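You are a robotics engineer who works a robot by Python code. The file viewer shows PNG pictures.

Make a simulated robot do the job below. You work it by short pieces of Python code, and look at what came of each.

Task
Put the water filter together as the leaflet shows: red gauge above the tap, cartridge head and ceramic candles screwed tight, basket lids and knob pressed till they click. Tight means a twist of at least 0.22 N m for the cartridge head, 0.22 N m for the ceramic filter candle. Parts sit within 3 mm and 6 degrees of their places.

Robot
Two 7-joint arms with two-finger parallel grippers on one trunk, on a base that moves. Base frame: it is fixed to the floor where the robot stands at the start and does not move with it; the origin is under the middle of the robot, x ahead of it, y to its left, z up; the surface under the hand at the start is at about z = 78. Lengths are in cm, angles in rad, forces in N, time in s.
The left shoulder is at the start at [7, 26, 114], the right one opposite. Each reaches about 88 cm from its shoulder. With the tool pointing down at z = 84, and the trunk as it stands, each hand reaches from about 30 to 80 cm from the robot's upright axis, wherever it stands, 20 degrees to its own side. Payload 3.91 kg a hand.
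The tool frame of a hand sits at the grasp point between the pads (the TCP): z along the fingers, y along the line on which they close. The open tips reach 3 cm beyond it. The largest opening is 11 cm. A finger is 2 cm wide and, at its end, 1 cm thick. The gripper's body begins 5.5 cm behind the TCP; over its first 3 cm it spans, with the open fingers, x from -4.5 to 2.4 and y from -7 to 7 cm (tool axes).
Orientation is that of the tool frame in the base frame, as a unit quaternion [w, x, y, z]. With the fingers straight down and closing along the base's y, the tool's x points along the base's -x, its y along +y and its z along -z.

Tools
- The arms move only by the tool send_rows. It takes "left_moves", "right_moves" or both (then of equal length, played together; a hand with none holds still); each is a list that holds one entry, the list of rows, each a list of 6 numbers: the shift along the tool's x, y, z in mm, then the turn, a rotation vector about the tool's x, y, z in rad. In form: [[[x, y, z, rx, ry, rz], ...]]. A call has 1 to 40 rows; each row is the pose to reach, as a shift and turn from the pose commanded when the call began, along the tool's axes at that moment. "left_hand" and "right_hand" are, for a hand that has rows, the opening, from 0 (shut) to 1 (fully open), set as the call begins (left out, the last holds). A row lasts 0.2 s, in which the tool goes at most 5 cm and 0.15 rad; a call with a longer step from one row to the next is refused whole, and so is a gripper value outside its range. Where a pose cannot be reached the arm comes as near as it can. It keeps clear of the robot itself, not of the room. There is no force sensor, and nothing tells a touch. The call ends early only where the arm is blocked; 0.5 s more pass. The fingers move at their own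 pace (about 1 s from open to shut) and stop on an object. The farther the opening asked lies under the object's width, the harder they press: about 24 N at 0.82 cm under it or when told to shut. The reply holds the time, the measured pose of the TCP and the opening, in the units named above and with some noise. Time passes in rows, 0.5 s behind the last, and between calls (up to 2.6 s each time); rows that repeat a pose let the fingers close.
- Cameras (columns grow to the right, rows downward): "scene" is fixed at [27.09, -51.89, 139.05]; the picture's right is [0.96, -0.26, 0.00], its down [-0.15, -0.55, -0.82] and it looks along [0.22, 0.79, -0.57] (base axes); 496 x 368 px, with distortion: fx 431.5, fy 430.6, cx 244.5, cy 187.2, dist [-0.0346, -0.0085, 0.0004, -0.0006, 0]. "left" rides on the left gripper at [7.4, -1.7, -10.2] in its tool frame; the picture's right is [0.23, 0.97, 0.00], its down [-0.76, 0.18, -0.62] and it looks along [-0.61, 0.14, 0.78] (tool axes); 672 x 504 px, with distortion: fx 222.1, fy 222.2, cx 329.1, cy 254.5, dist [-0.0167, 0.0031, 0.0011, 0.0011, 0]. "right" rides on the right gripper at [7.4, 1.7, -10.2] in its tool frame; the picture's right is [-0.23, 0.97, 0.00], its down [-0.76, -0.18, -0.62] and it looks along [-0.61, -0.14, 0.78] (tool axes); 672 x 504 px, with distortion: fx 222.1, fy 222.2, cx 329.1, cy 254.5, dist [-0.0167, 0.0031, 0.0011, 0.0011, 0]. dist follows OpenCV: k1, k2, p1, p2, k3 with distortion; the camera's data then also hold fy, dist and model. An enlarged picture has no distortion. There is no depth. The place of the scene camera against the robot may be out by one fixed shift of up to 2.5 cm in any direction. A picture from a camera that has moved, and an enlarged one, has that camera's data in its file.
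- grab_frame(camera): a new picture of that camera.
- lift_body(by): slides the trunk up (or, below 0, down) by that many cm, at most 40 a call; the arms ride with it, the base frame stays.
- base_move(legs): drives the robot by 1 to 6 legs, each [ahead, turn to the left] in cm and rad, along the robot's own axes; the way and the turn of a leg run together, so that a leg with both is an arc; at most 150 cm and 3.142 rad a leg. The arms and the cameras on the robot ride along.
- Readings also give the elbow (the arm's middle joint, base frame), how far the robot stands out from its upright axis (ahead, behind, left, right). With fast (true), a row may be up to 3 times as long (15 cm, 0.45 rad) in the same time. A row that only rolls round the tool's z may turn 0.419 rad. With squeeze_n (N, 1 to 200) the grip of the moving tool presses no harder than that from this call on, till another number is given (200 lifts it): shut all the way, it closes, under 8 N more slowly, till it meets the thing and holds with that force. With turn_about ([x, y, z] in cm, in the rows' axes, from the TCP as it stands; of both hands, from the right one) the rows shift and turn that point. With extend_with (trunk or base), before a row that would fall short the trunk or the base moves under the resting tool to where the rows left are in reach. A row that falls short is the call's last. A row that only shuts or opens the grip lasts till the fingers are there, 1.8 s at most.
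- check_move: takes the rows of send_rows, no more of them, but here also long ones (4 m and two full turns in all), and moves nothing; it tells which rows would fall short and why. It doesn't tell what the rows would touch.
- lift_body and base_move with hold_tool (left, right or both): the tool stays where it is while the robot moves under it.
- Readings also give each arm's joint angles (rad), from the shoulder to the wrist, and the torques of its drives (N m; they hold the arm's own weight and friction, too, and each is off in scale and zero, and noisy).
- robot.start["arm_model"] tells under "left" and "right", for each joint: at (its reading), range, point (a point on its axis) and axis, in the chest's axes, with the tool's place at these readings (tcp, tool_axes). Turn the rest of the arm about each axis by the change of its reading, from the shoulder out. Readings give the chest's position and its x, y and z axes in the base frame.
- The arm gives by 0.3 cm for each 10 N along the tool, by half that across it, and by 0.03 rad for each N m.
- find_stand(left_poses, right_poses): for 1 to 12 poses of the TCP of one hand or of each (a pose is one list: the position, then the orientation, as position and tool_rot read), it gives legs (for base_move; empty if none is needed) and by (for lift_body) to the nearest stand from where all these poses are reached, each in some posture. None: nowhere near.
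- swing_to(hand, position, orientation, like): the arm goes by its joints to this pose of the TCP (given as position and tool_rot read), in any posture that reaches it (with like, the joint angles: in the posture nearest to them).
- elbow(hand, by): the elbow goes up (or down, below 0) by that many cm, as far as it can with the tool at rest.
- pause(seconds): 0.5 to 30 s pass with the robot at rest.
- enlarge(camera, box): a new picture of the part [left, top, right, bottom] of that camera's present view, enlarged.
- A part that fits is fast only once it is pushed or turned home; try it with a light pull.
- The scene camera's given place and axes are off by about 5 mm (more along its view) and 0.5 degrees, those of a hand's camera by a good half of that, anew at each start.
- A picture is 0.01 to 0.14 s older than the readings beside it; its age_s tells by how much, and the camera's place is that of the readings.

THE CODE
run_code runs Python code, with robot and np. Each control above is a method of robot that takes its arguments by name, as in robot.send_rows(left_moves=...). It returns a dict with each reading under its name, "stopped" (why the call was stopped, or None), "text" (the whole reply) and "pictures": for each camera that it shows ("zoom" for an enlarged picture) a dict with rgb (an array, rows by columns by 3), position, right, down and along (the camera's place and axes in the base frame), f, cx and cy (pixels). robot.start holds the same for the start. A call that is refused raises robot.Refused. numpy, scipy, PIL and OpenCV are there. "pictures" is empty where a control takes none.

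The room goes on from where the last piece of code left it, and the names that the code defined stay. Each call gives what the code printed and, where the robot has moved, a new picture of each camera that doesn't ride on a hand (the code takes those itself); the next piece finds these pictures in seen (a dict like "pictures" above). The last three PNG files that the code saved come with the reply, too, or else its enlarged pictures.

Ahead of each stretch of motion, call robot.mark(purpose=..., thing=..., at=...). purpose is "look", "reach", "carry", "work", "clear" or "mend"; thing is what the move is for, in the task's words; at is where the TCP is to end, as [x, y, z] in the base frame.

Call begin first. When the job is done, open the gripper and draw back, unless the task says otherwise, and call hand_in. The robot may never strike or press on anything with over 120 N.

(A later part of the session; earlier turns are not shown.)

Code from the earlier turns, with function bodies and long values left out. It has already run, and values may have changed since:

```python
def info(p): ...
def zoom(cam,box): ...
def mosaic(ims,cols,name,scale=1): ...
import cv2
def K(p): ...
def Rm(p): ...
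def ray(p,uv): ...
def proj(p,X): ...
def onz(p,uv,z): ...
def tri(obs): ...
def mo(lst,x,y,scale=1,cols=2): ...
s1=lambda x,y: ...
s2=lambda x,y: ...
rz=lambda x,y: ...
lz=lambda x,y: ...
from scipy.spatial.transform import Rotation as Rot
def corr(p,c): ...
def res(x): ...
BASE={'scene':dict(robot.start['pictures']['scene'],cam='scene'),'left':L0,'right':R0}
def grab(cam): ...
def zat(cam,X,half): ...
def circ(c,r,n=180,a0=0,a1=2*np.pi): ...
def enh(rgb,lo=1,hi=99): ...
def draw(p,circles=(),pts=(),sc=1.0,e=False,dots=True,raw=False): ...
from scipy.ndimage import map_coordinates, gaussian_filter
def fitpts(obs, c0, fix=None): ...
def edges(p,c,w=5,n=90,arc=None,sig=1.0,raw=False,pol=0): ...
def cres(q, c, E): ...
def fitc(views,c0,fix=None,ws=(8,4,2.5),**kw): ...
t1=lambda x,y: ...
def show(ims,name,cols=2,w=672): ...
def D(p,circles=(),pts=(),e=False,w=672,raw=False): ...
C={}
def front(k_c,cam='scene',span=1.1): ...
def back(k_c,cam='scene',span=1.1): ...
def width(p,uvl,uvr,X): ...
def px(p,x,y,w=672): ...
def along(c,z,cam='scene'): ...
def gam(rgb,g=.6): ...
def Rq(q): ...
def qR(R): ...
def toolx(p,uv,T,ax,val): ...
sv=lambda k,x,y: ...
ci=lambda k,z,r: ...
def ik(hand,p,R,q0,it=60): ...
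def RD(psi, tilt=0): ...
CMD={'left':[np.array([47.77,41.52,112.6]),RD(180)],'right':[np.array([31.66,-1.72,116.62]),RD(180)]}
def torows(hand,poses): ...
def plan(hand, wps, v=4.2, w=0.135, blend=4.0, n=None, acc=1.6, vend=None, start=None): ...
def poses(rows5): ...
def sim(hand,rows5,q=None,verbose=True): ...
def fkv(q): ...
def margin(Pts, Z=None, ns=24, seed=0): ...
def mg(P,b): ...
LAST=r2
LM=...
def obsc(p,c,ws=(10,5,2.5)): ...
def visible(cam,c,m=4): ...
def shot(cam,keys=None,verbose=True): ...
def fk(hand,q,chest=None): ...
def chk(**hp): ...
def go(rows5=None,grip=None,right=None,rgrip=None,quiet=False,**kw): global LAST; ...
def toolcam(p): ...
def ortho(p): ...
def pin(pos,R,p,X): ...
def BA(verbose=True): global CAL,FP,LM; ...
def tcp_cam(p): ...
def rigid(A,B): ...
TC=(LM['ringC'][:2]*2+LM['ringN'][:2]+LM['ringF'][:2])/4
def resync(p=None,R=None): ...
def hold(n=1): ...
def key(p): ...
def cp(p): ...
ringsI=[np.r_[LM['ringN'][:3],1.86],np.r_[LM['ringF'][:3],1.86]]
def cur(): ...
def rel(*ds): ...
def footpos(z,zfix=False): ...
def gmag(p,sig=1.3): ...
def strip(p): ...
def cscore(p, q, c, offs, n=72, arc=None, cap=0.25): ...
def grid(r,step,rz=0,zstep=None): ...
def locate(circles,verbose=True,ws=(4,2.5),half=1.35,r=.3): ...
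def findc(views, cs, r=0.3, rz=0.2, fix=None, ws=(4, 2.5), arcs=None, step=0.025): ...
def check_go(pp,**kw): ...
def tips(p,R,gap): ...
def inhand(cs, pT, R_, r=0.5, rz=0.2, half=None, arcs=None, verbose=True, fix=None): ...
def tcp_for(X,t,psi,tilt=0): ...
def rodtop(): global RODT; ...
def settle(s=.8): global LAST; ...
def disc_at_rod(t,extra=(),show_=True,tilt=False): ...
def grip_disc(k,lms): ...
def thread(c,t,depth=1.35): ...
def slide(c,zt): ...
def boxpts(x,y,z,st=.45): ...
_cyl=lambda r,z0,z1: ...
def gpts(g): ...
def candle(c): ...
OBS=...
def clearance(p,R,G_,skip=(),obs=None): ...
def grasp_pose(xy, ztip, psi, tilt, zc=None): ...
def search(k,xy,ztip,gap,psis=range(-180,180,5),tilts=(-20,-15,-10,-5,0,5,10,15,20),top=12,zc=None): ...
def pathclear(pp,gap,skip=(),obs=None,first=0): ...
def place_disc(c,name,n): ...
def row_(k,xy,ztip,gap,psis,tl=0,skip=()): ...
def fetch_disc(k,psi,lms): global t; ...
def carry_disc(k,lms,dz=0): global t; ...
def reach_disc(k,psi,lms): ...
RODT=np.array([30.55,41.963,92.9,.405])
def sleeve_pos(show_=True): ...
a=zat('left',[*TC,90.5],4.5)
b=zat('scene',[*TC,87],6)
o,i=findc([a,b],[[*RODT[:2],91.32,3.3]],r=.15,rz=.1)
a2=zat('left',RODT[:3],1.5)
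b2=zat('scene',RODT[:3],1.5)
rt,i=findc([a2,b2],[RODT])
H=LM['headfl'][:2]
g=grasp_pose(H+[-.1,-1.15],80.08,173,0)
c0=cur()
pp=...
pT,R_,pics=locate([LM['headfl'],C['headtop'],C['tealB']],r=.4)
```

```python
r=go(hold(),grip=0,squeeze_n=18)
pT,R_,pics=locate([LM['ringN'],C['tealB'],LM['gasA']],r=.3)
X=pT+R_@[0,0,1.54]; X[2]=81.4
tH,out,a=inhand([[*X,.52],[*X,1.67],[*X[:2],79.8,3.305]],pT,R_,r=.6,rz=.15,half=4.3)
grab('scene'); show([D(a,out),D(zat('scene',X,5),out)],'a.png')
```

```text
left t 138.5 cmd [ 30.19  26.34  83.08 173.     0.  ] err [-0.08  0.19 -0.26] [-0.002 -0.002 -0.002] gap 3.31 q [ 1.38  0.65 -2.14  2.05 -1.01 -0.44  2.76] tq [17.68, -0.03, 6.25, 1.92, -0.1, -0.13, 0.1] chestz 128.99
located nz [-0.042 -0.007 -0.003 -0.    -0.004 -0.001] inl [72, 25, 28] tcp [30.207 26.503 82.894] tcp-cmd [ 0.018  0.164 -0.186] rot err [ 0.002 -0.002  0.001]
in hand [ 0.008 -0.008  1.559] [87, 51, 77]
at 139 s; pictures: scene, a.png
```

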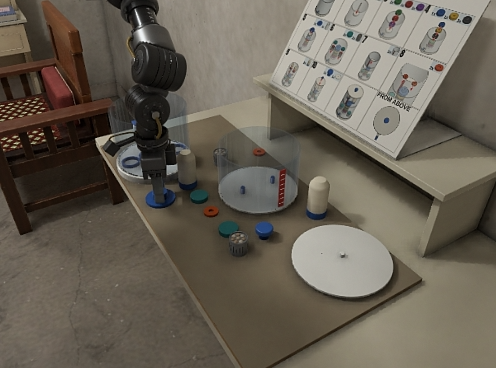

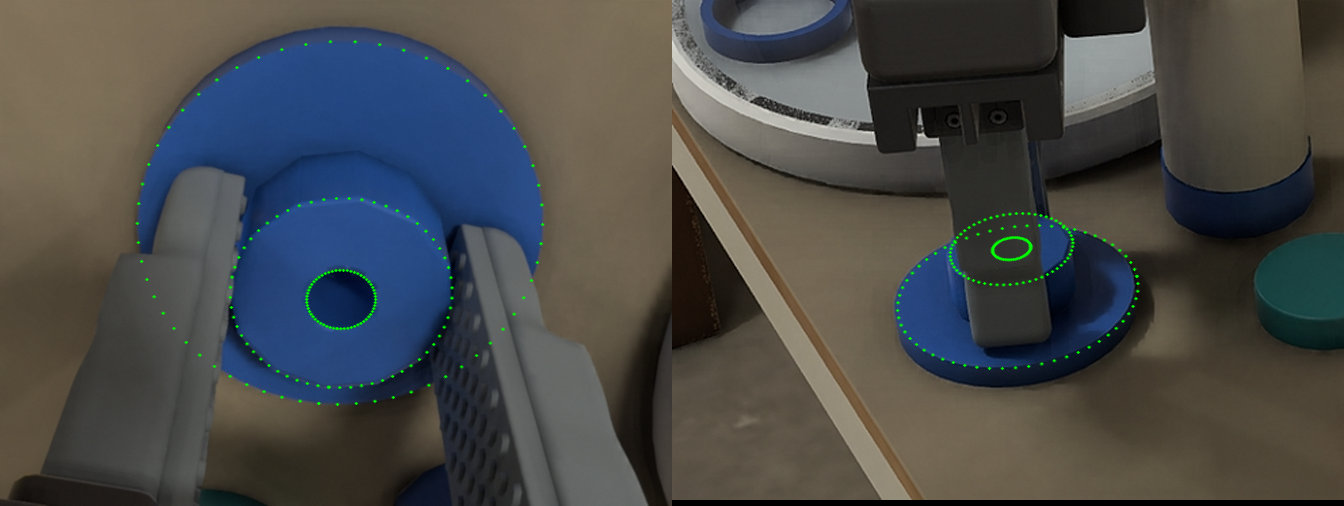

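```python
OBS.pop('head'); RODT=np.array([30.545,41.96,92.9,.405])
robot.mark(purpose='carry',thing='cartridge head',at=[*RODT[:2],96])
g=tcp_for([*RODT[:2],RODT[2]+.55+2.3],tH,192)+[0,0,.08]; c0=cur()
pp=plan('left',[(*(c0[:2]+[0,-.4]),91,168,0),(*(c0[:2]+[0,-.4]),102.5,162,0),(*g[:2],102.5,190,0),(*g,192,0)],blend=[2,4,3],acc=1.0,vend=.7)
print(pathclear(pp[:-5],3.3))
check_go(pp); settle(.5)
def head_pos(rz=.15,show_=True,scene=True):
    pT,R_,pics=locate([LM['ringN'],LM['ringF'],LM['ringC']]+ringsI); grab('scene')
    X=pT+R_@tH; a=zat('left',X,4.3); b=zat('scene',X-[0,0,1.5],4)
    cs=[[*X,.52],[*X,1.67],[*X[:2],X[2]-1.6,3.305]]
    o,i=findc([a],cs,r=.3,rz=rz); o2,i2=findc([a,b],cs,r=.3,rz=rz)
    print('head',o[0],i,'both',o2[0],i2,'off',o2[0][:2]-RODT[:2],'bottom',o2[0][2]-2.3,'in hand',R_.T@(o[0][:3]-pT))
    if show_: show([D(a,o2),D(b,o2+[RODT])],'a.png')
    return o2[0]
c=head_pos()
```

```text
(0.89, 'lower', 0)
left t 141.8 cmd [ 30.55  41.97  97.39 192.     0.  ] err [-0.01  0.05 -0.13] [ 0.002  0.004 -0.003] gap 3.3 q [ 1.81  1.15 -2.13  2.19 -1.24 -0.11  2.77] tq [13.97, -3.46, 7.64, 0.65, 0.03, -0.09, 0.04] chestz 129.34
located nz [ 0.042  0.059 -0.152 -0.001 -0.    -0.001] inl [91, 27, 45, 72, 24] tcp [30.508 42.016 97.289] tcp-cmd [-0.043  0.047 -0.1  ] rot err [ 0.003  0.005 -0.005]
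head [30.496 42.017 95.729  0.52 ] [78, 52, 57] both [30.494 42.012 95.73   0.52 ] [94, 47, 55, 22, 42, 45] off [-0.051  0.052] bottom 93.43032821418174 in hand [ 0.005 -0.003  1.561]
at 142 s; pictures: scene, a.png
```

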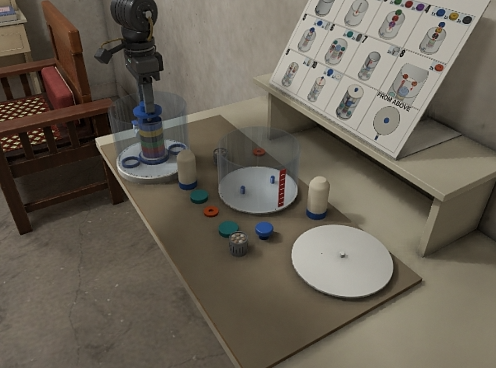

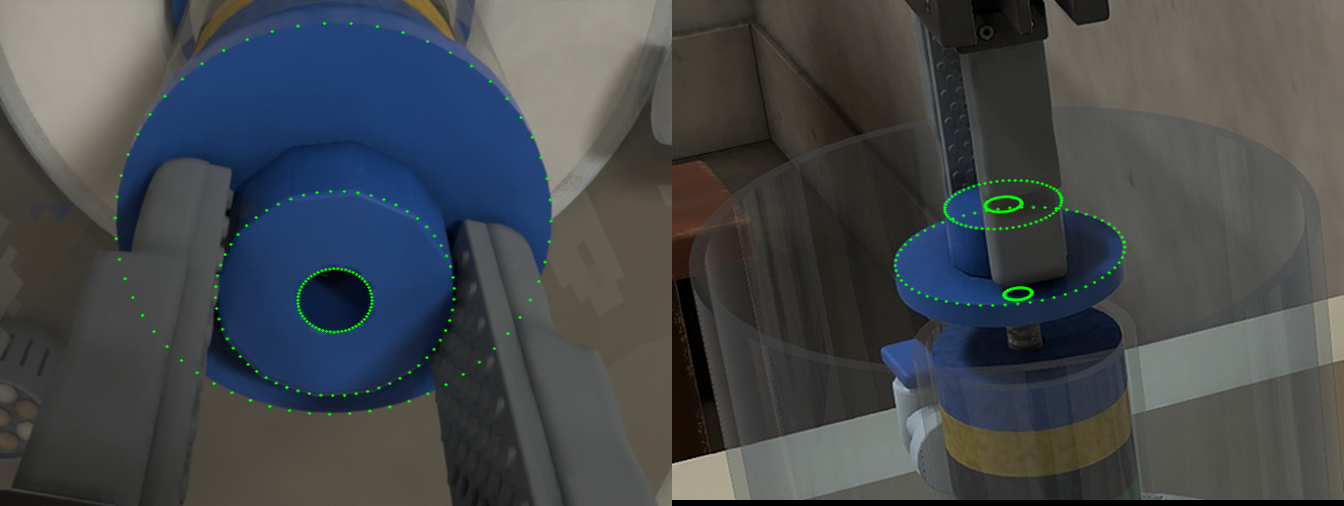

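```python
d=(.03,0)
go(rel((*d,-.15),(*d,-.35),(*d,-.55),(*d,-.75),(*d,-.95)))
c=head_pos()
```

```text
left t 143.7 cmd [ 30.58  41.97  96.44 192.     0.  ] err [ 0.07 -0.04 -0.11] [ 0.004  0.004 -0.005] gap 3.3 q [ 1.78  1.14 -2.13  2.17 -1.22 -0.13  2.76] tq [13.84, -3.66, 7.35, 0.63, 0.02, -0.09, 0.06] chestz 129.34
located nz [ 0.121 -0.079 -0.15   0.002 -0.001 -0.   ] inl [94, 17, 41, 58, 21] tcp [30.603 41.942 96.473] tcp-cmd [ 0.022 -0.027  0.034] rot err [ 0.005  0.002 -0.005]
head [30.599 41.949 94.9    0.52 ] [74, 54, 70] both [30.602 41.951 94.888  0.52 ] [65, 48, 70, 27, 40, 74] off [ 0.057 -0.009] bottom 92.58794399063602 in hand [ 0.002 -0.001  1.573]
at 144 s; pictures: scene, a.png
```

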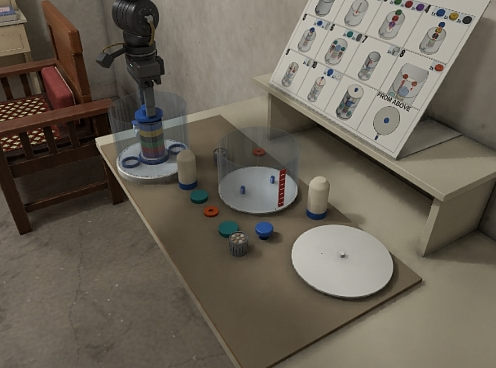

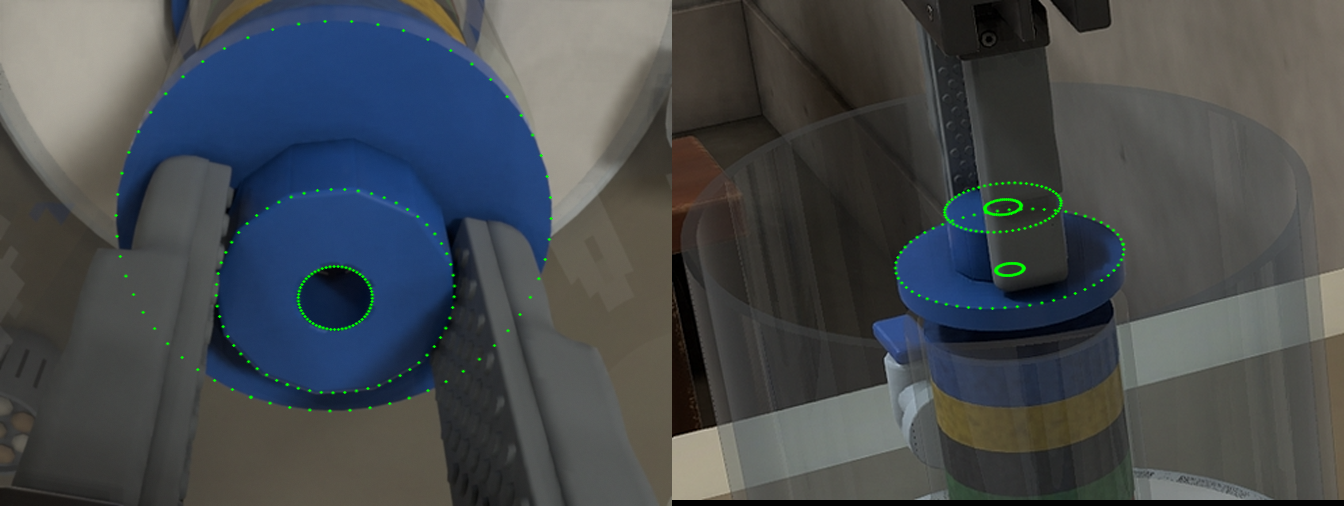

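```python
d=(-.02,0)
go(rel((*d,-.15),(*d,-.3),(*d,-.45),(*d,-.6)))
c=head_pos()
```

```text
left t 145.0 cmd [ 30.56  41.97  95.84 192.     0.  ] err [ 0.07  0.12 -0.21] [ 0.004  0.004 -0.005] gap 3.3 q [ 1.77  1.14 -2.14  2.17 -1.21 -0.14  2.75] tq [13.61, -3.46, 7.52, 0.22, 0.02, -0.08, 0.0] chestz 129.34
located nz [ 0.062 -0.059 -0.033 -0.003 -0.001 -0.001] inl [78, 21, 51, 80, 27] tcp [30.627 41.984 95.742] tcp-cmd [ 0.066  0.015 -0.097] rot err [ 0.003  0.007 -0.006]
head [30.609 41.985 94.185  0.52 ] [72, 50, 52] both [30.564 41.953 94.275  0.52 ] [100, 32, 12, 17, 51, 68] off [ 0.019 -0.007] bottom 91.974961540264 in hand [ 0.007 -0.002  1.557]
at 145 s; pictures: scene, a.png
```

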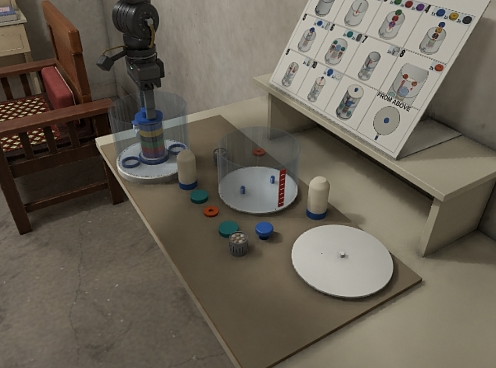

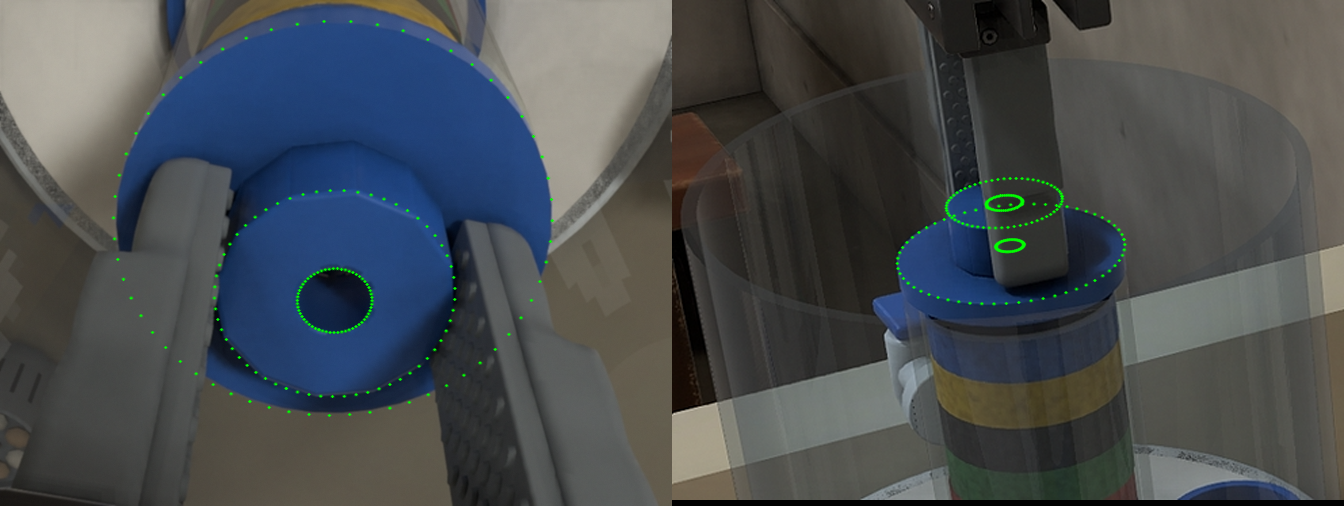

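```python
go(rel((0,0,-.15),(0,0,-.3),(0,0,-.45),(0,0,-.55)))
c=head_pos()
```

```text
left t 146.1 cmd [ 30.56  41.97  95.29 192.     0.  ] err [ 0.02 -0.04  0.28] [ 0.006  0.001 -0.003] gap 3.3 q [ 1.76  1.14 -2.13  2.16 -1.2  -0.15  2.74] tq [10.02, -3.98, 5.34, 0.31, 0.68, -0.07, 0.03] chestz 129.35
located nz [ 0.163 -0.051 -0.093  0.001 -0.002 -0.001] inl [94, 17, 48, 74, 34] tcp [30.543 41.973 95.682] tcp-cmd [-0.018  0.004  0.393] rot err [ 0.006  0.001 -0.005]
head [30.542 41.984 94.102  0.52 ] [65, 50, 78] both [30.535 41.972 94.123  0.52 ] [91, 47, 61, 28, 52, 75] off [-0.01   0.012] bottom 91.82303477449895 in hand [-0.002  0.002  1.581]
at 146 s; pictures: scene, a.png
```

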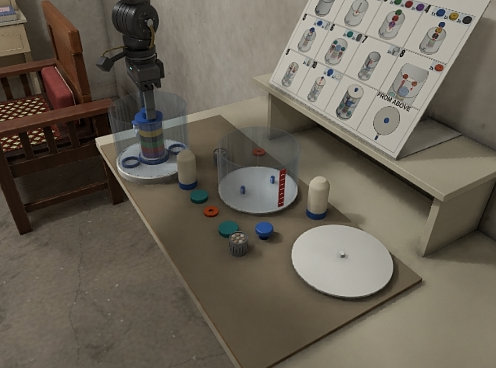

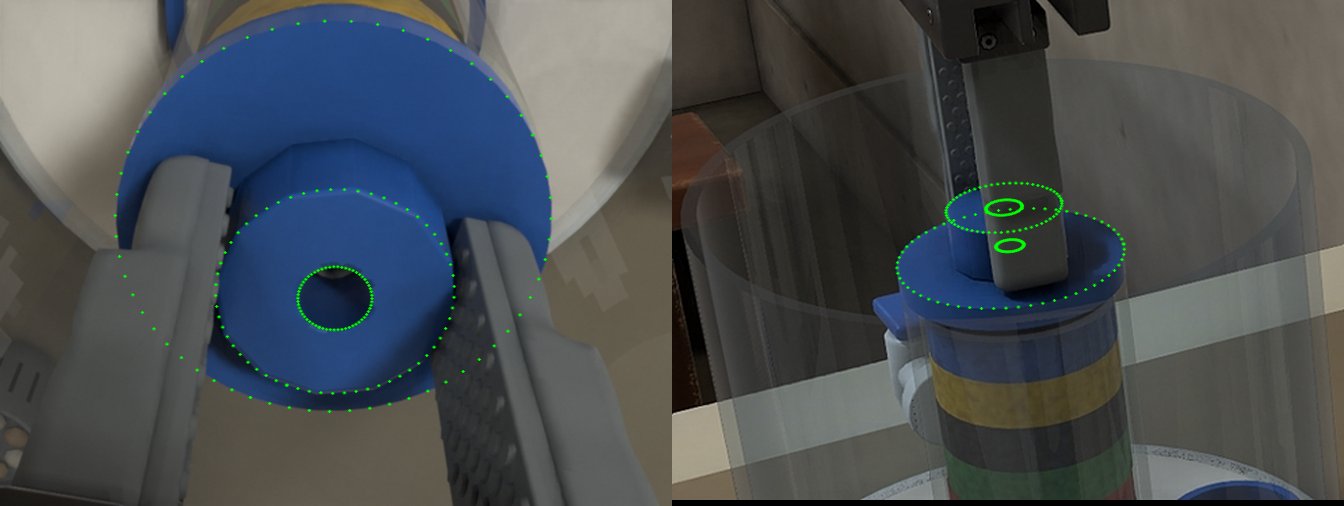

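```python
def turn(deg,step=16,dz=0):
    n=int(np.ceil(abs(deg)/step))+1; w=np.ones(n); w[0]=w[-1]=.5; s=np.cumsum(w)/w.sum(); c0=cur()
    return np.array([c0+[0,0,dz*k,-deg*k,0] for k in s])
ref=zat('scene',[*TC,86],5)
robot.mark(purpose='work',thing='cartridge head',at=[*RODT[:2],95.2])
check_go(turn(174),squeeze_n=200)
c=head_pos(show_=False)
now=zat('scene',[*TC,86],5); show([enh(ref['rgb']),enh(now['rgb']),BASE['left']['rgb'],D(zat('scene',c[:3]-[0,0,1.5],4))],'a.png')
```

```text
left t 148.9 cmd [30.56 41.97 95.29 18.    0.  ] err [ 0.11 -0.04  0.27] [0.    0.    0.001] gap 3.31 q [ 1.79  1.14 -2.16  2.16 -1.19 -0.14 -0.28] tq [10.93, -3.17, 5.75, 0.52, 0.09, -0.07, -0.03] chestz 128.92
located nz [ 0.073  0.098  0.132  0.002  0.    -0.001] inl [14, 85, 37, 22, 62] tcp [30.566 41.918 95.593] tcp-cmd [ 0.005 -0.051  0.304] rot err [-0.002  0.003 -0.001]
head [30.557 41.923 94.028  0.52 ] [78, 38, 80] both [30.566 41.925 94.034  0.52 ] [78, 37, 75, 52, 52, 78] off [ 0.021 -0.035] bottom 91.7336296654464 in hand [-0.002 -0.009  1.565]
at 149 s; pictures: scene, a.png
```

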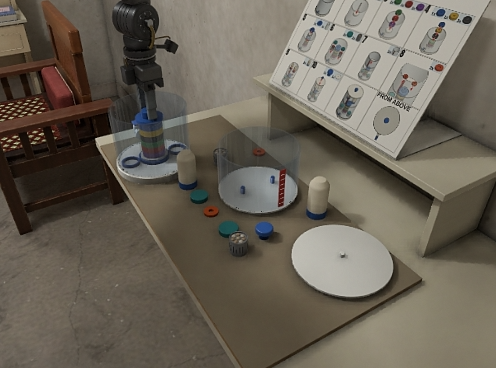

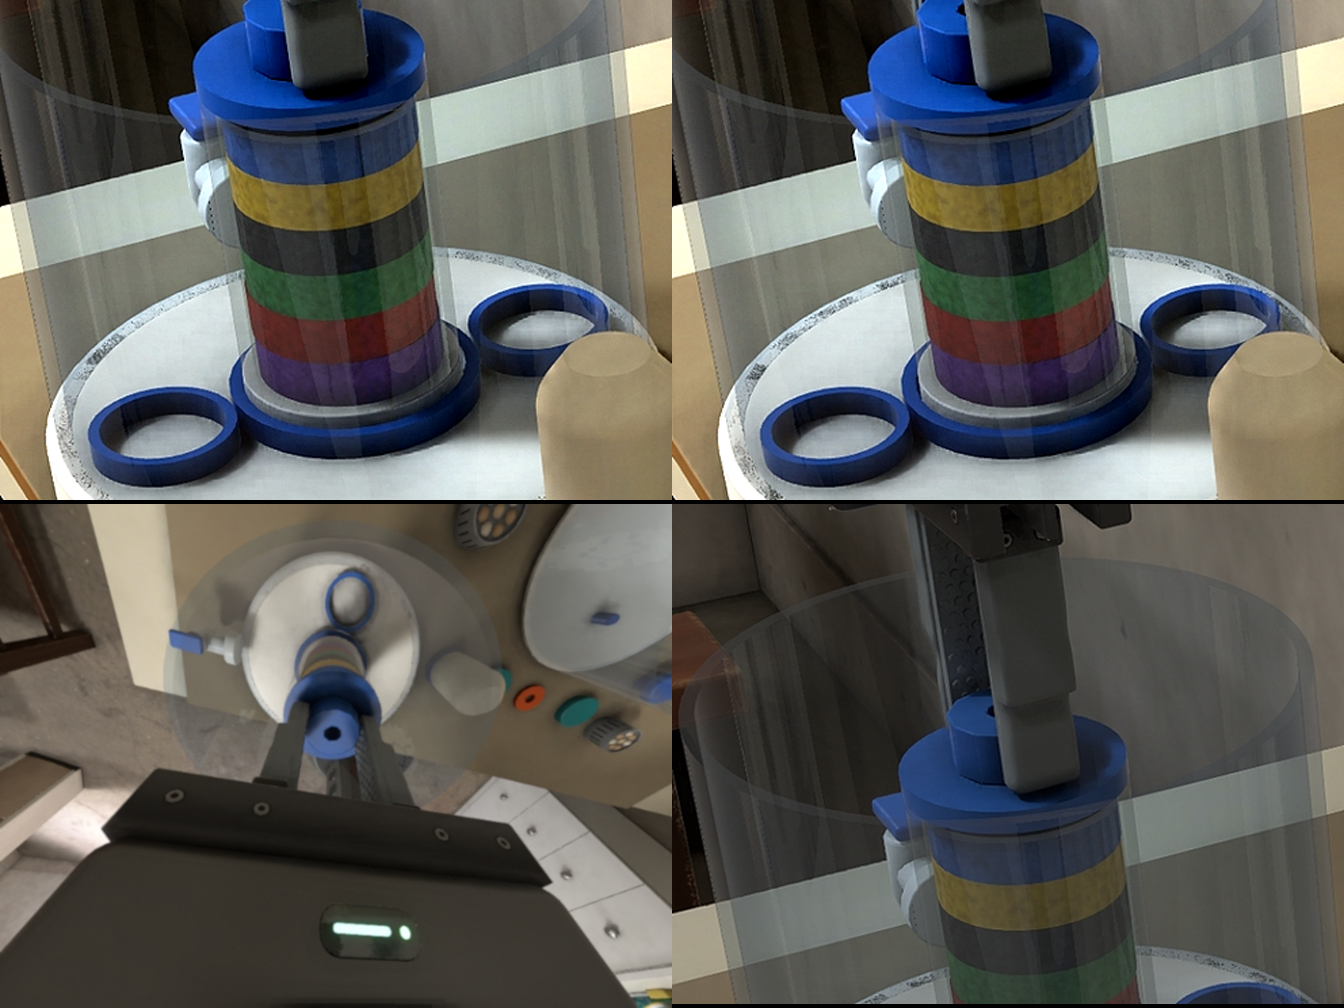

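```python
check_go(turn(150))
c=head_pos(show_=False)
def flange_z(z0):
    grab('scene'); b=zat('scene',[*RODT[:2],z0+.7],4)
    o,i=findc([b],[[*RODT[:2],z0+.7,3.305]],r=.0,rz=.3,fix=[1]); return o[0]-[0,0,.7,0],i,b
o,i,b=flange_z(c[2]-2.3);print(o,i); show([D(b),BASE['left']['rgb']],'a.png')
```

```text
left t 151.6 cmd [  30.56   41.97   95.29 -132.      0.  ] err [ 0.06 -0.04  0.22] [ 0.002 -0.004  0.001] gap 3.31 q [ 1.76  1.14 -2.14  2.16 -1.19 -0.15 -2.9 ] tq [10.71, -2.91, 5.46, 0.66, -0.12, 0.1, -0.01] chestz 129.15
located nz [ 0.167 -0.007 -0.062  0.001 -0.001  0.   ] inl [77, 48, 44, 91, 30] tcp [30.565 41.916 95.526] tcp-cmd [ 0.004 -0.053  0.237] rot err [ 0.004 -0.002  0.002]
head [30.579 41.92  93.947  0.52 ] [57, 41, 81] both [30.564 41.913 93.975  0.52 ] [62, 35, 70, 100, 60, 72] off [ 0.019 -0.047] bottom 91.67494837874528 in hand [-0.006 -0.009  1.579]
[30.552 41.96  91.657  3.305] [71]
at 152 s; pictures: scene, a.png
```

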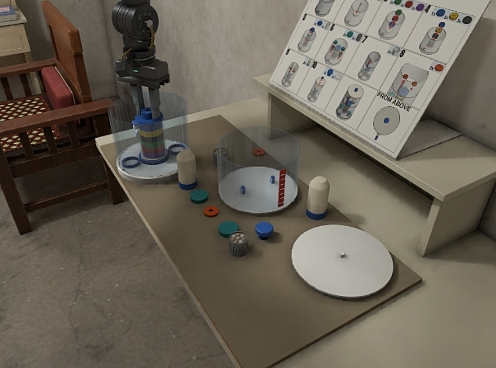

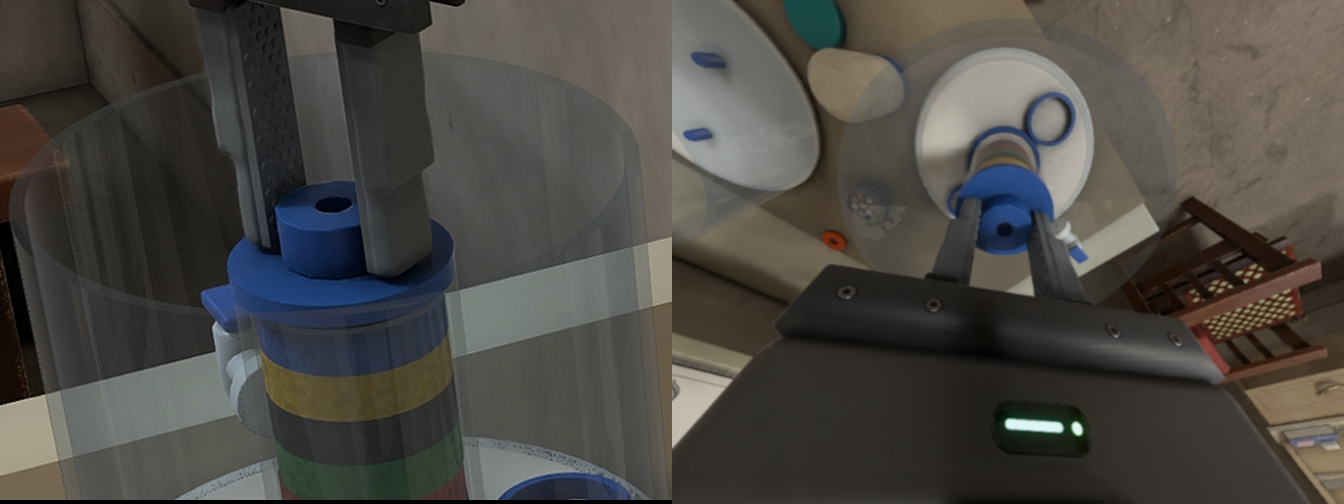

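```python
def regrip(back,up,gap):
    go(rel((0,0,up)),quiet=True)
    go(hold(),grip=gap,quiet=True)
    check_go(turn(-back,23),quiet=True)
    r=go(hold(),grip=0,quiet=True); print('regripped',r['left_finger_gap'],r['left_position'],r['left_joint torques'])
def screw(deg,down,step=20):
    c0=cur(); pp=turn(deg,step); pp[:,2]-=down
    if down: pp=np.vstack([c0-[0,0,down,0,0],pp])
    return check_go(pp)
regrip(330,.36,4.7)
screw(330,.40)
o,i,b=flange_z(91.5);print(o,i); show([D(b),enh(zat('scene',[*TC,86],5)['rgb'])],'a.png')
```

```text
left hand would fall short: row 9, 10, 11, 12, 13, 14, 15, 16 (row 9: joint 3, 7 at its end (1 is at the shoulder); short by 0.1 cm and 2.897 rad; another posture of the arm reaches the last pose; with extend_with the robot looks for a place from which the rows are in reach)
Traceback (most recent call last):
  File "code73", line 11, in <module>
    regrip(330,.36,4.7)
    ~~~~~~^^^^^^^^^^^^^
  File "code73", line 5, in regrip
    check_go(turn(-back,23),quiet=True)
    ~~~~~~~~^^^^^^^^^^^^^^^^^^^^^^^^^^^
  File "code36", line 6, in check_go
    if 'every row' not in t: print(t); raise RuntimeError('reach')
                                       ^^^^^^^^^^^^^^^^^^^^^^^^^^^
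RuntimeError: reach
at 153 s; pictures: scene
```

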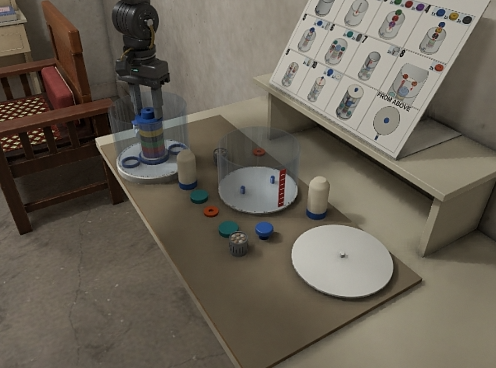

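```python
def torows(hand,poses):
    p0,R0_=CMD[hand]; out=[]; prev=np.zeros(3)
    for p,R in poses:
        v=Rot.from_matrix(R0_.T@R).as_rotvec(); n=np.linalg.norm(v)
        if n>1e-6: v=min([v,v-2*np.pi*v/n],key=lambda w:np.linalg.norm(w-prev))
        prev=v; out.append([*map(float,np.round((R0_.T@(p-p0))*10,4)),*map(float,np.round(v,6))])
    return out
check_go(turn(-330,23))
r=go(hold(),grip=0)
screw(330,.40)
o,i,b=flange_z(91.5);print(o,i); show([D(b),enh(zat('scene',[*TC,86],5)['rgb'])],'a.png')
```

```text
left t 156.4 cmd [ 30.56  41.97  95.65 198.     0.  ] err [ 0.01  0.14 -0.12] [-0.002 -0.    -0.001] gap 4.73 q [ 1.69  1.16 -2.02  2.16 -1.25 -0.15  2.85] tq [13.37, -2.82, 7.75, 0.4, 0.04, 0.04, 0.07] chestz 129.01
left t 157.2 cmd [ 30.56  41.97  95.65 198.     0.  ] err [ 0.03  0.16 -0.07] [-0.005  0.003  0.003] gap 3.32 q [ 1.69  1.16 -2.02  2.16 -1.26 -0.15  2.85] tq [14.24, -1.86, 7.62, 0.7, 0.03, 0.01, 0.04] chestz 129.01
left t 161.5 cmd [  30.56   41.97   95.25 -132.      0.  ] err [0.1  0.02 0.25] [-0.002 -0.001  0.   ] gap 3.32 q [ 1.77  1.14 -2.14  2.16 -1.2  -0.14 -2.91] tq [11.95, -2.9, 6.56, 0.86, 0.14, 0.01, 0.0] chestz 128.89
[30.589 41.96  91.534  3.305] [71]
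at 161 s; pictures: scene, a.png
```

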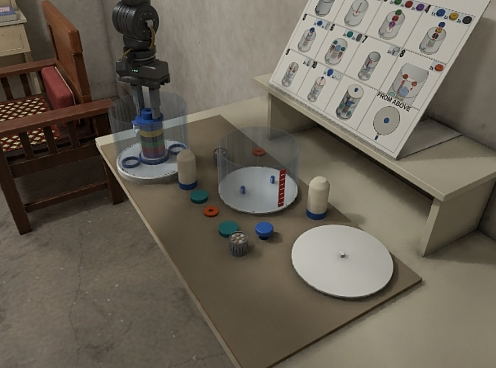

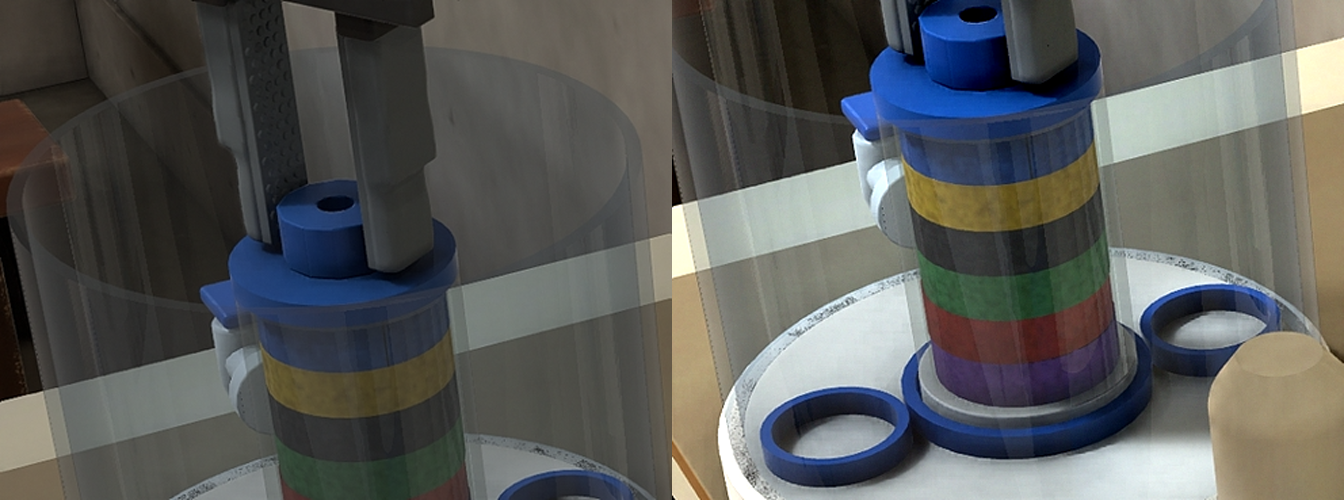

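```python
def regrip(back,up,gap):
    go(rel((0,0,up)),grip=gap,quiet=True)
    if LAST['left_finger_gap']<gap-.4: go(hold(),quiet=True)
    check_go(turn(-back,23),quiet=True)
    r=go(hold(),grip=0,quiet=True); print('regripped',r['left_finger_gap'],r['left_position'],r['left_joint torques'])
regrip(330,.28,4.7)
r=screw(210,.45)
o,i,b=flange_z(91.45);print(o,i)
if abs(r['left_joint torques'][6])<.13:
    r=screw(120,0); o,i,b=flange_z(91.4);print(o,i)
show([D(b),enh(zat('scene',[*TC,86],5)['rgb'])],'a.png')
```

```text
regripped 3.3 [30.55, 42.07, 95.43] [13.72, -2.07, 7.36, 0.25, -0.19, -0.01, 0.1]
left t 169.5 cmd [ 30.56  41.97  95.08 -12.     0.  ] err [ 0.11 -0.04  0.18] [ 0.     0.    -0.003] gap 3.3 q [ 1.73  1.15 -2.1   2.16 -1.21 -0.15 -0.82] tq [10.86, -2.43, 5.72, 0.7, 0.11, 0.07, 0.0] chestz 129.11
[30.545 41.96  91.45   3.305] [55]
left t 171.4 cmd [  30.56   41.97   95.08 -132.      0.  ] err [ 0.12 -0.06  0.13] [ 0.002 -0.004  0.003] gap 3.3 q [ 1.77  1.14 -2.17  2.16 -1.18 -0.16 -2.91] tq [11.6, -2.45, 5.33, 0.62, -0.05, 0.23, -0.04] chestz 129.15
[30.554 41.96  91.398  3.305] [77]
at 171 s; pictures: scene, a.png
```

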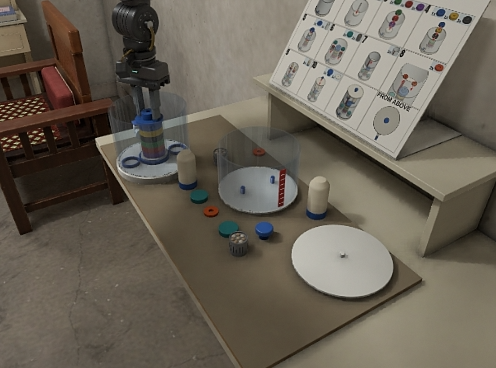

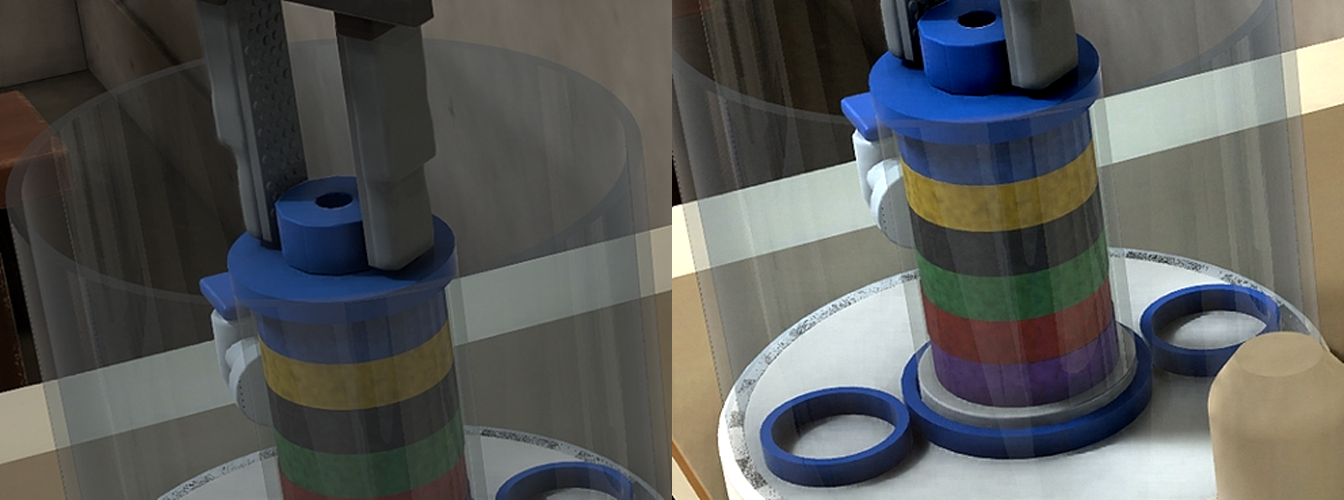

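```python
regrip(330,.28,4.7)
r=screw(110,.65)
ref=zat('scene',[*TC,86],5)
def stackshift(p0,p1):
    # sideways slide of the discs' speckle between two scene zooms (pixels)
    u=proj(cp(p0),[TC[0],TC[1]-2.8,86.8]); x,y=int(u[0]),int(u[1])
    f=lambda p:(lambda g:g-gaussian_filter(g,(5,5)))(gaussian_filter(p['rgb'].astype(float).sum(2),1)).astype(np.float32)
    A,B=f(p0),f(p1); T=A[y-70:y+70,x-30:x+30]; m=cv2.matchTemplate(B[y-73:y+73,x-60:x+60],T,cv2.TM_CCOEFF_NORMED); j=np.unravel_index(m.argmax(),m.shape)
    return j[1]-30,round(float(m.max()),2)
for k in range(5):
    if r['left_joint torques'][6]<-.14: break
    r=screw(40,0); now=zat('scene',[*TC,86],5); print('stack',stackshift(ref,now),flange_z(91.35)[:2])
now=zat('scene',[*TC,86],5)
show([enh(ref['rgb']),enh(now['rgb'])],'a.png')
```

```text
regripped 3.31 [30.58, 41.93, 95.39] [13.95, -2.3, 7.41, 0.58, -0.12, -0.09, 0.0]
left t 178.8 cmd [30.56 41.97 94.71 88.    0.  ] err [ 0.15 -0.08  0.55] [ 0.003 -0.009  0.004] gap 3.31 q [ 1.7   1.15 -2.07  2.16 -1.22 -0.17  0.93] tq [9.33, -2.61, 4.19, 0.86, 0.26, 0.38, -0.05] chestz 129.25
left t 179.7 cmd [30.56 41.97 94.71 48.    0.  ] err [0.11 0.01 0.65] [ 0.002 -0.005  0.005] gap 3.26 q [ 1.72  1.15 -2.1   2.15 -1.2  -0.16  0.23] tq [9.01, -2.1, 4.26, 0.44, 0.08, 0.03, -0.21] chestz 129.25
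stack (np.int64(1), 0.83) (array([30.592, 41.96 , 91.333,  3.305]), [68])
at 180 s; pictures: scene, a.png
```

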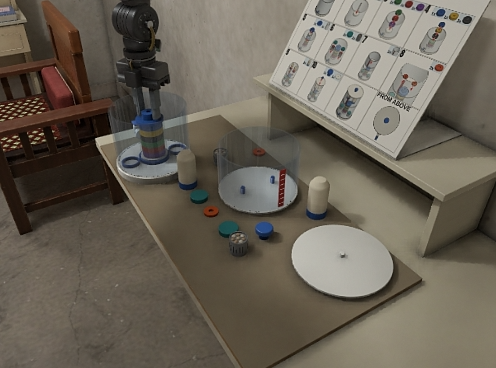

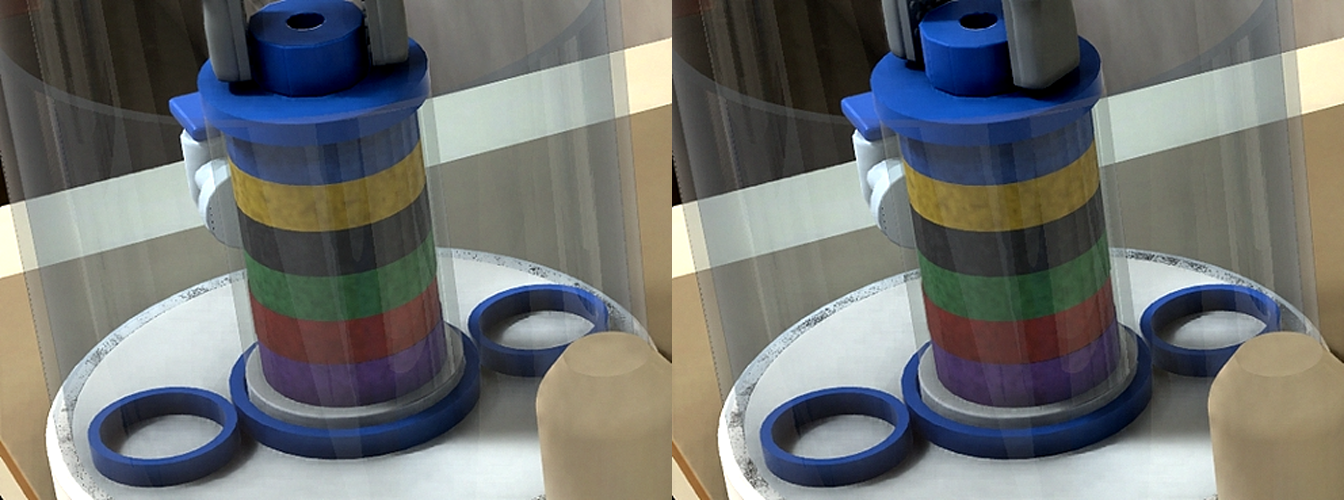

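```python
ref=now
for k in range(3):
    r=screw(12,0); now=zat('scene',[*TC,86],5); print('stack',stackshift(ref,now),flange_z(91.35)[:2])
    if r['left_joint torques'][6]<-.37: break
grab('left'); a=zat('left',[*RODT[:2],93],4)
show([enh(ref['rgb']),enh(now['rgb']),a['rgb']],'a.png')
```

```text
left t 180.6 cmd [30.56 41.97 94.71 36.    0.  ] err [ 0.06 -0.02  0.49] [ 0.005 -0.003  0.004] gap 3.24 q [ 1.72  1.14 -2.1   2.15 -1.21 -0.16  0.02] tq [9.71, -3.02, 4.51, 0.6, 0.09, -0.07, -0.13] chestz 129.25
stack (np.int64(-1), 0.82) (array([30.545, 41.96 , 91.35 ,  3.305]), [74])
left t 181.4 cmd [30.56 41.97 94.71 24.    0.  ] err [ 0.15 -0.12  0.45] [ 0.004 -0.001  0.006] gap 3.24 q [ 1.71  1.14 -2.09  2.15 -1.21 -0.16 -0.18] tq [10.53, -3.21, 5.74, 0.87, 0.25, -0.07, -0.17] chestz 129.25
stack (np.int64(1), 0.84) (array([30.545, 41.96 , 91.35 ,  3.305]), [41])
left t 182.2 cmd [30.56 41.97 94.71 12.    0.  ] err [-0.01 -0.01  0.44] [ 0.002 -0.002  0.003] gap 3.24 q [ 1.71  1.15 -2.08  2.15 -1.21 -0.16 -0.4 ] tq [9.78, -2.68, 4.62, 0.22, 0.17, -0.07, -0.16] chestz 129.25
stack (np.int64(0), 0.84) (array([30.545, 41.96 , 91.35 ,  3.305]), [77])
at 182 s; pictures: scene, a.png
```

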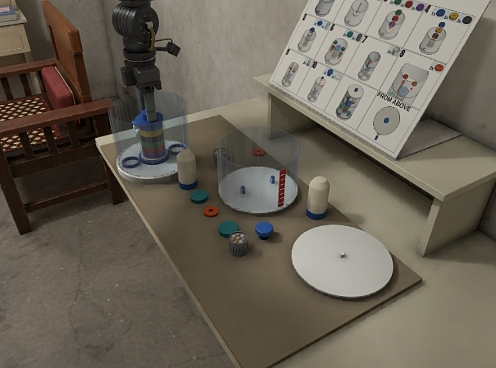

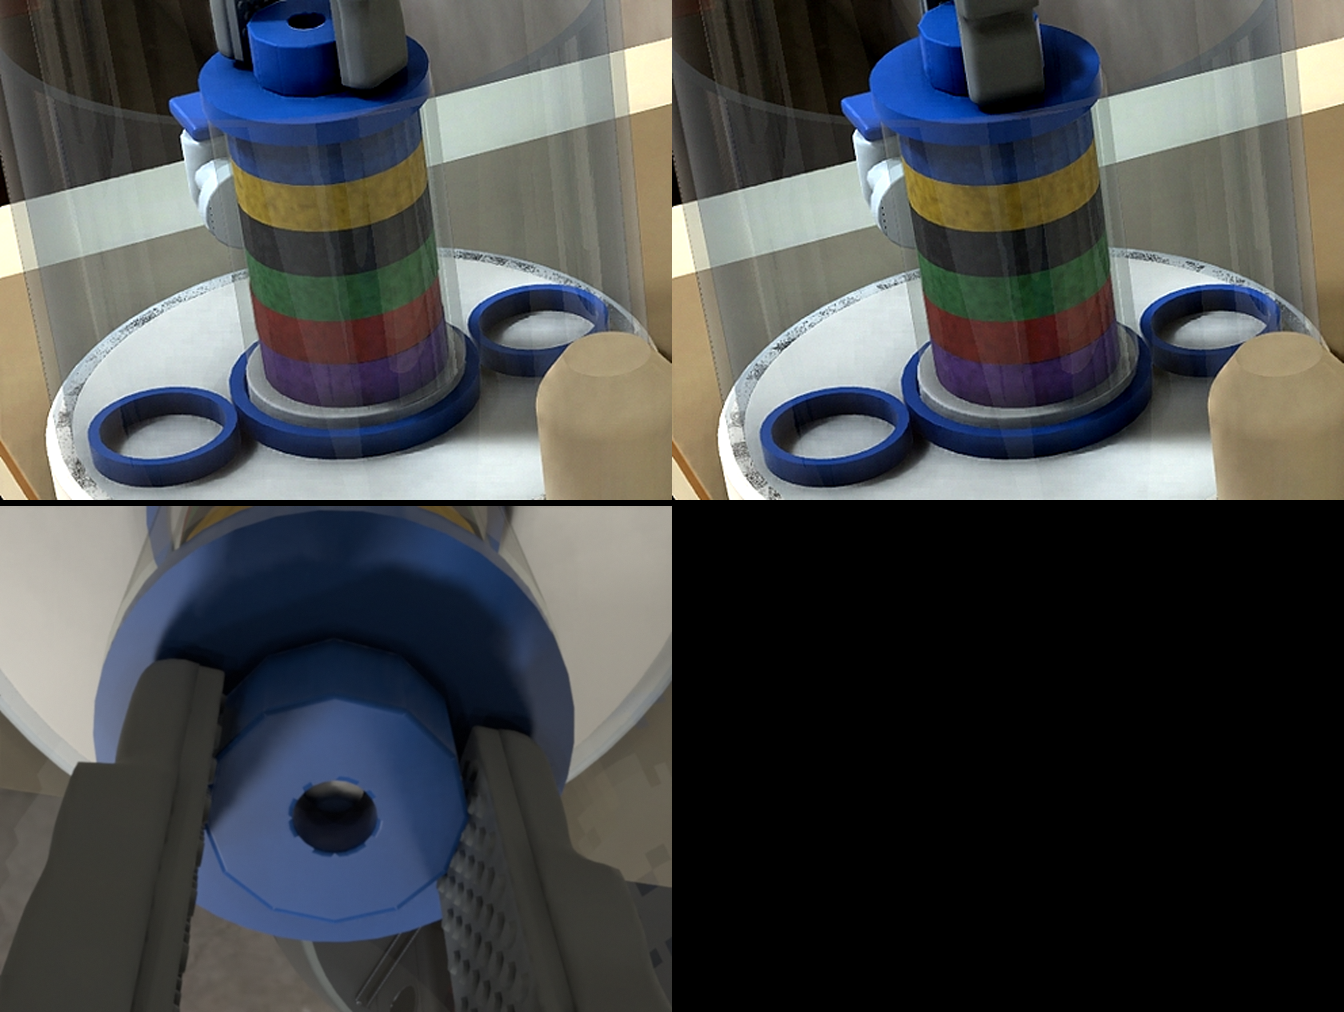

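```python
def unwrap(p,z0,z1,r=2.8,c=TC):
    a=np.radians(np.arange(-170,-10,.5)); z=np.linspace(z1,z0,int((z1-z0)*25)); A,Z=np.meshgrid(a,z)
    uv=proj(cp(p),np.c_[c[0]+r*np.cos(A.ravel()),c[1]+r*np.sin(A.ravel()),Z.ravel()])
    return np.stack([map_coordinates(p['rgb'][:,:,k].astype(float),[uv[:,1],uv[:,0]],order=1).reshape(A.shape) for k in range(3)],-1)
def hp(u):
    g=gaussian_filter(u.sum(2),1); g=g/gaussian_filter(g,(4,10))-1; return g-g.mean(0,keepdims=True)
def stackturn(p0,p1):
    out=[]
    for z in (88.3,85.3,83.8,82.3):
        A,B=hp(unwrap(p0,z+.25,z+1.25)),hp(unwrap(p1,z+.25,z+1.25))
        sc=[(np.corrcoef(A[:,max(0,-s):A.shape[1]-max(0,s)].ravel(),B[:,max(0,s):A.shape[1]+min(0,s)].ravel())[0,1],s*.5) for s in range(-170,40)]
        out.append(np.round(max(sc),2).tolist())
    return out
print(stackturn(ref,now))
U=[unwrap(p,82.3,91.3) for p in (ref,now)]
show([enh(u) for u in U],'a.png')
```

```text
[[0.41, -0.5], [0.61, 0.5], [0.39, 0.5], [0.47, 0.0]]
at 182 s; pictures: a.png
```

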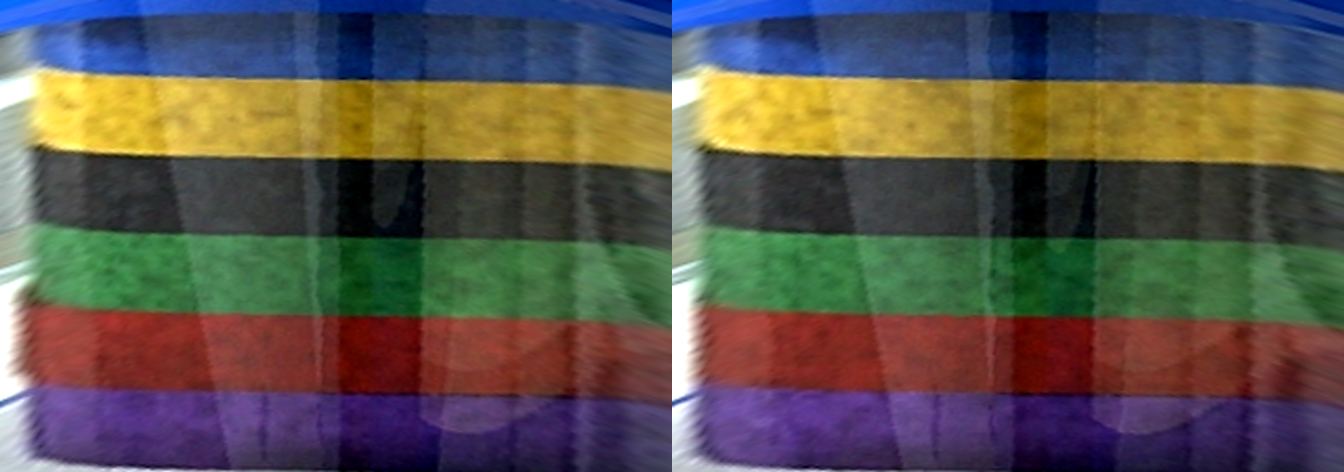

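```python
def stackturn(p0,p1,lo=-170):
    tot=0; S=np.arange(lo,30)
    for z in (88.3,85.3,83.8):
        A,B=hp(unwrap(p0,z+.3,z+1.2))[:,30:-30],hp(unwrap(p1,z+.3,z+1.2))[:,30:-30]
        tot=tot+np.array([np.corrcoef(A[:,max(0,-s):A.shape[1]-max(0,s)].ravel(),B[:,max(0,s):A.shape[1]+min(0,s)].ravel())[0,1] for s in S])/3
    m=np.abs(S)>8; j=np.argmax(np.where(m,tot,-1)); return 'best turn',S[j]*.5,round(tot[j],2),'at zero',round(tot[np.abs(S)<=2].max(),2)
print(stackturn(ref,now))
b=zat('scene',[*TC,82],8); print(findc([b],[LM['ringN'],LM['ringF']],rz=0,fix=[2],r=.2),LM['ringN'],LM['ringF'])
```

```text
('best turn', np.float64(-28.5), np.float64(0.58), 'at zero', np.float64(0.21))
([array([24.657, 40.295, 81.914,  2.2  ]), array([36.41 , 43.566, 81.912,  2.198])], [97, 71]) [24.658 40.333 81.914  2.2  ] [36.41  43.604 81.912  2.198]
at 182 s; pictures: 825_zoom.png
```

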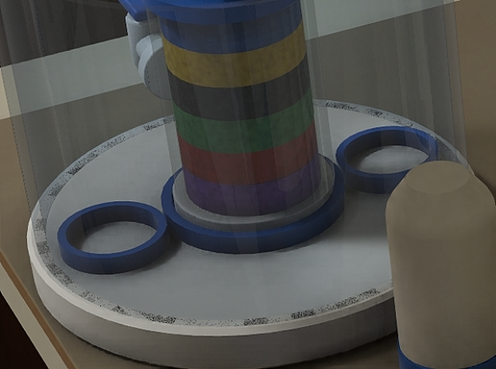

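```python
go(rel((0,0,-.3),(0,0,-.6),(0,0,-.9)))
ref=zat('scene',[*TC,86],5)
for k in range(3):
    r=screw(14,0); now=zat('scene',[*TC,86],5); print('stack',stackturn(ref,now,-90)); ref=now
    if r['left_joint torques'][6]<-.33: break
grab('left'); a=zat('left',[*RODT[:2],93],4)
show([enh(now['rgb']),a['rgb']],'a.png')
```

```text
left t 183.1 cmd [30.56 41.97 93.81 12.    0.  ] err [-0.02 -0.04  1.29] [ 0.001 -0.01  -0.001] gap 3.21 q [ 1.7   1.15 -2.08  2.15 -1.2  -0.17 -0.41] tq [3.25, -2.36, 0.13, 0.71, 0.3, 0.27, 0.08] chestz 129.31
left t 183.9 cmd [30.56 41.97 93.81 -2.    0.  ] err [ 0.06 -0.09  1.19] [-0.    -0.008  0.011] gap 3.2 q [ 1.73  1.14 -2.12  2.15 -1.19 -0.17 -0.64] tq [4.58, -2.48, 0.3, 0.81, 0.31, 0.24, -0.36] chestz 129.15
stack ('best turn', np.float64(13.5), np.float64(0.11), 'at zero', np.float64(0.84))
at 184 s; pictures: scene, a.png
```

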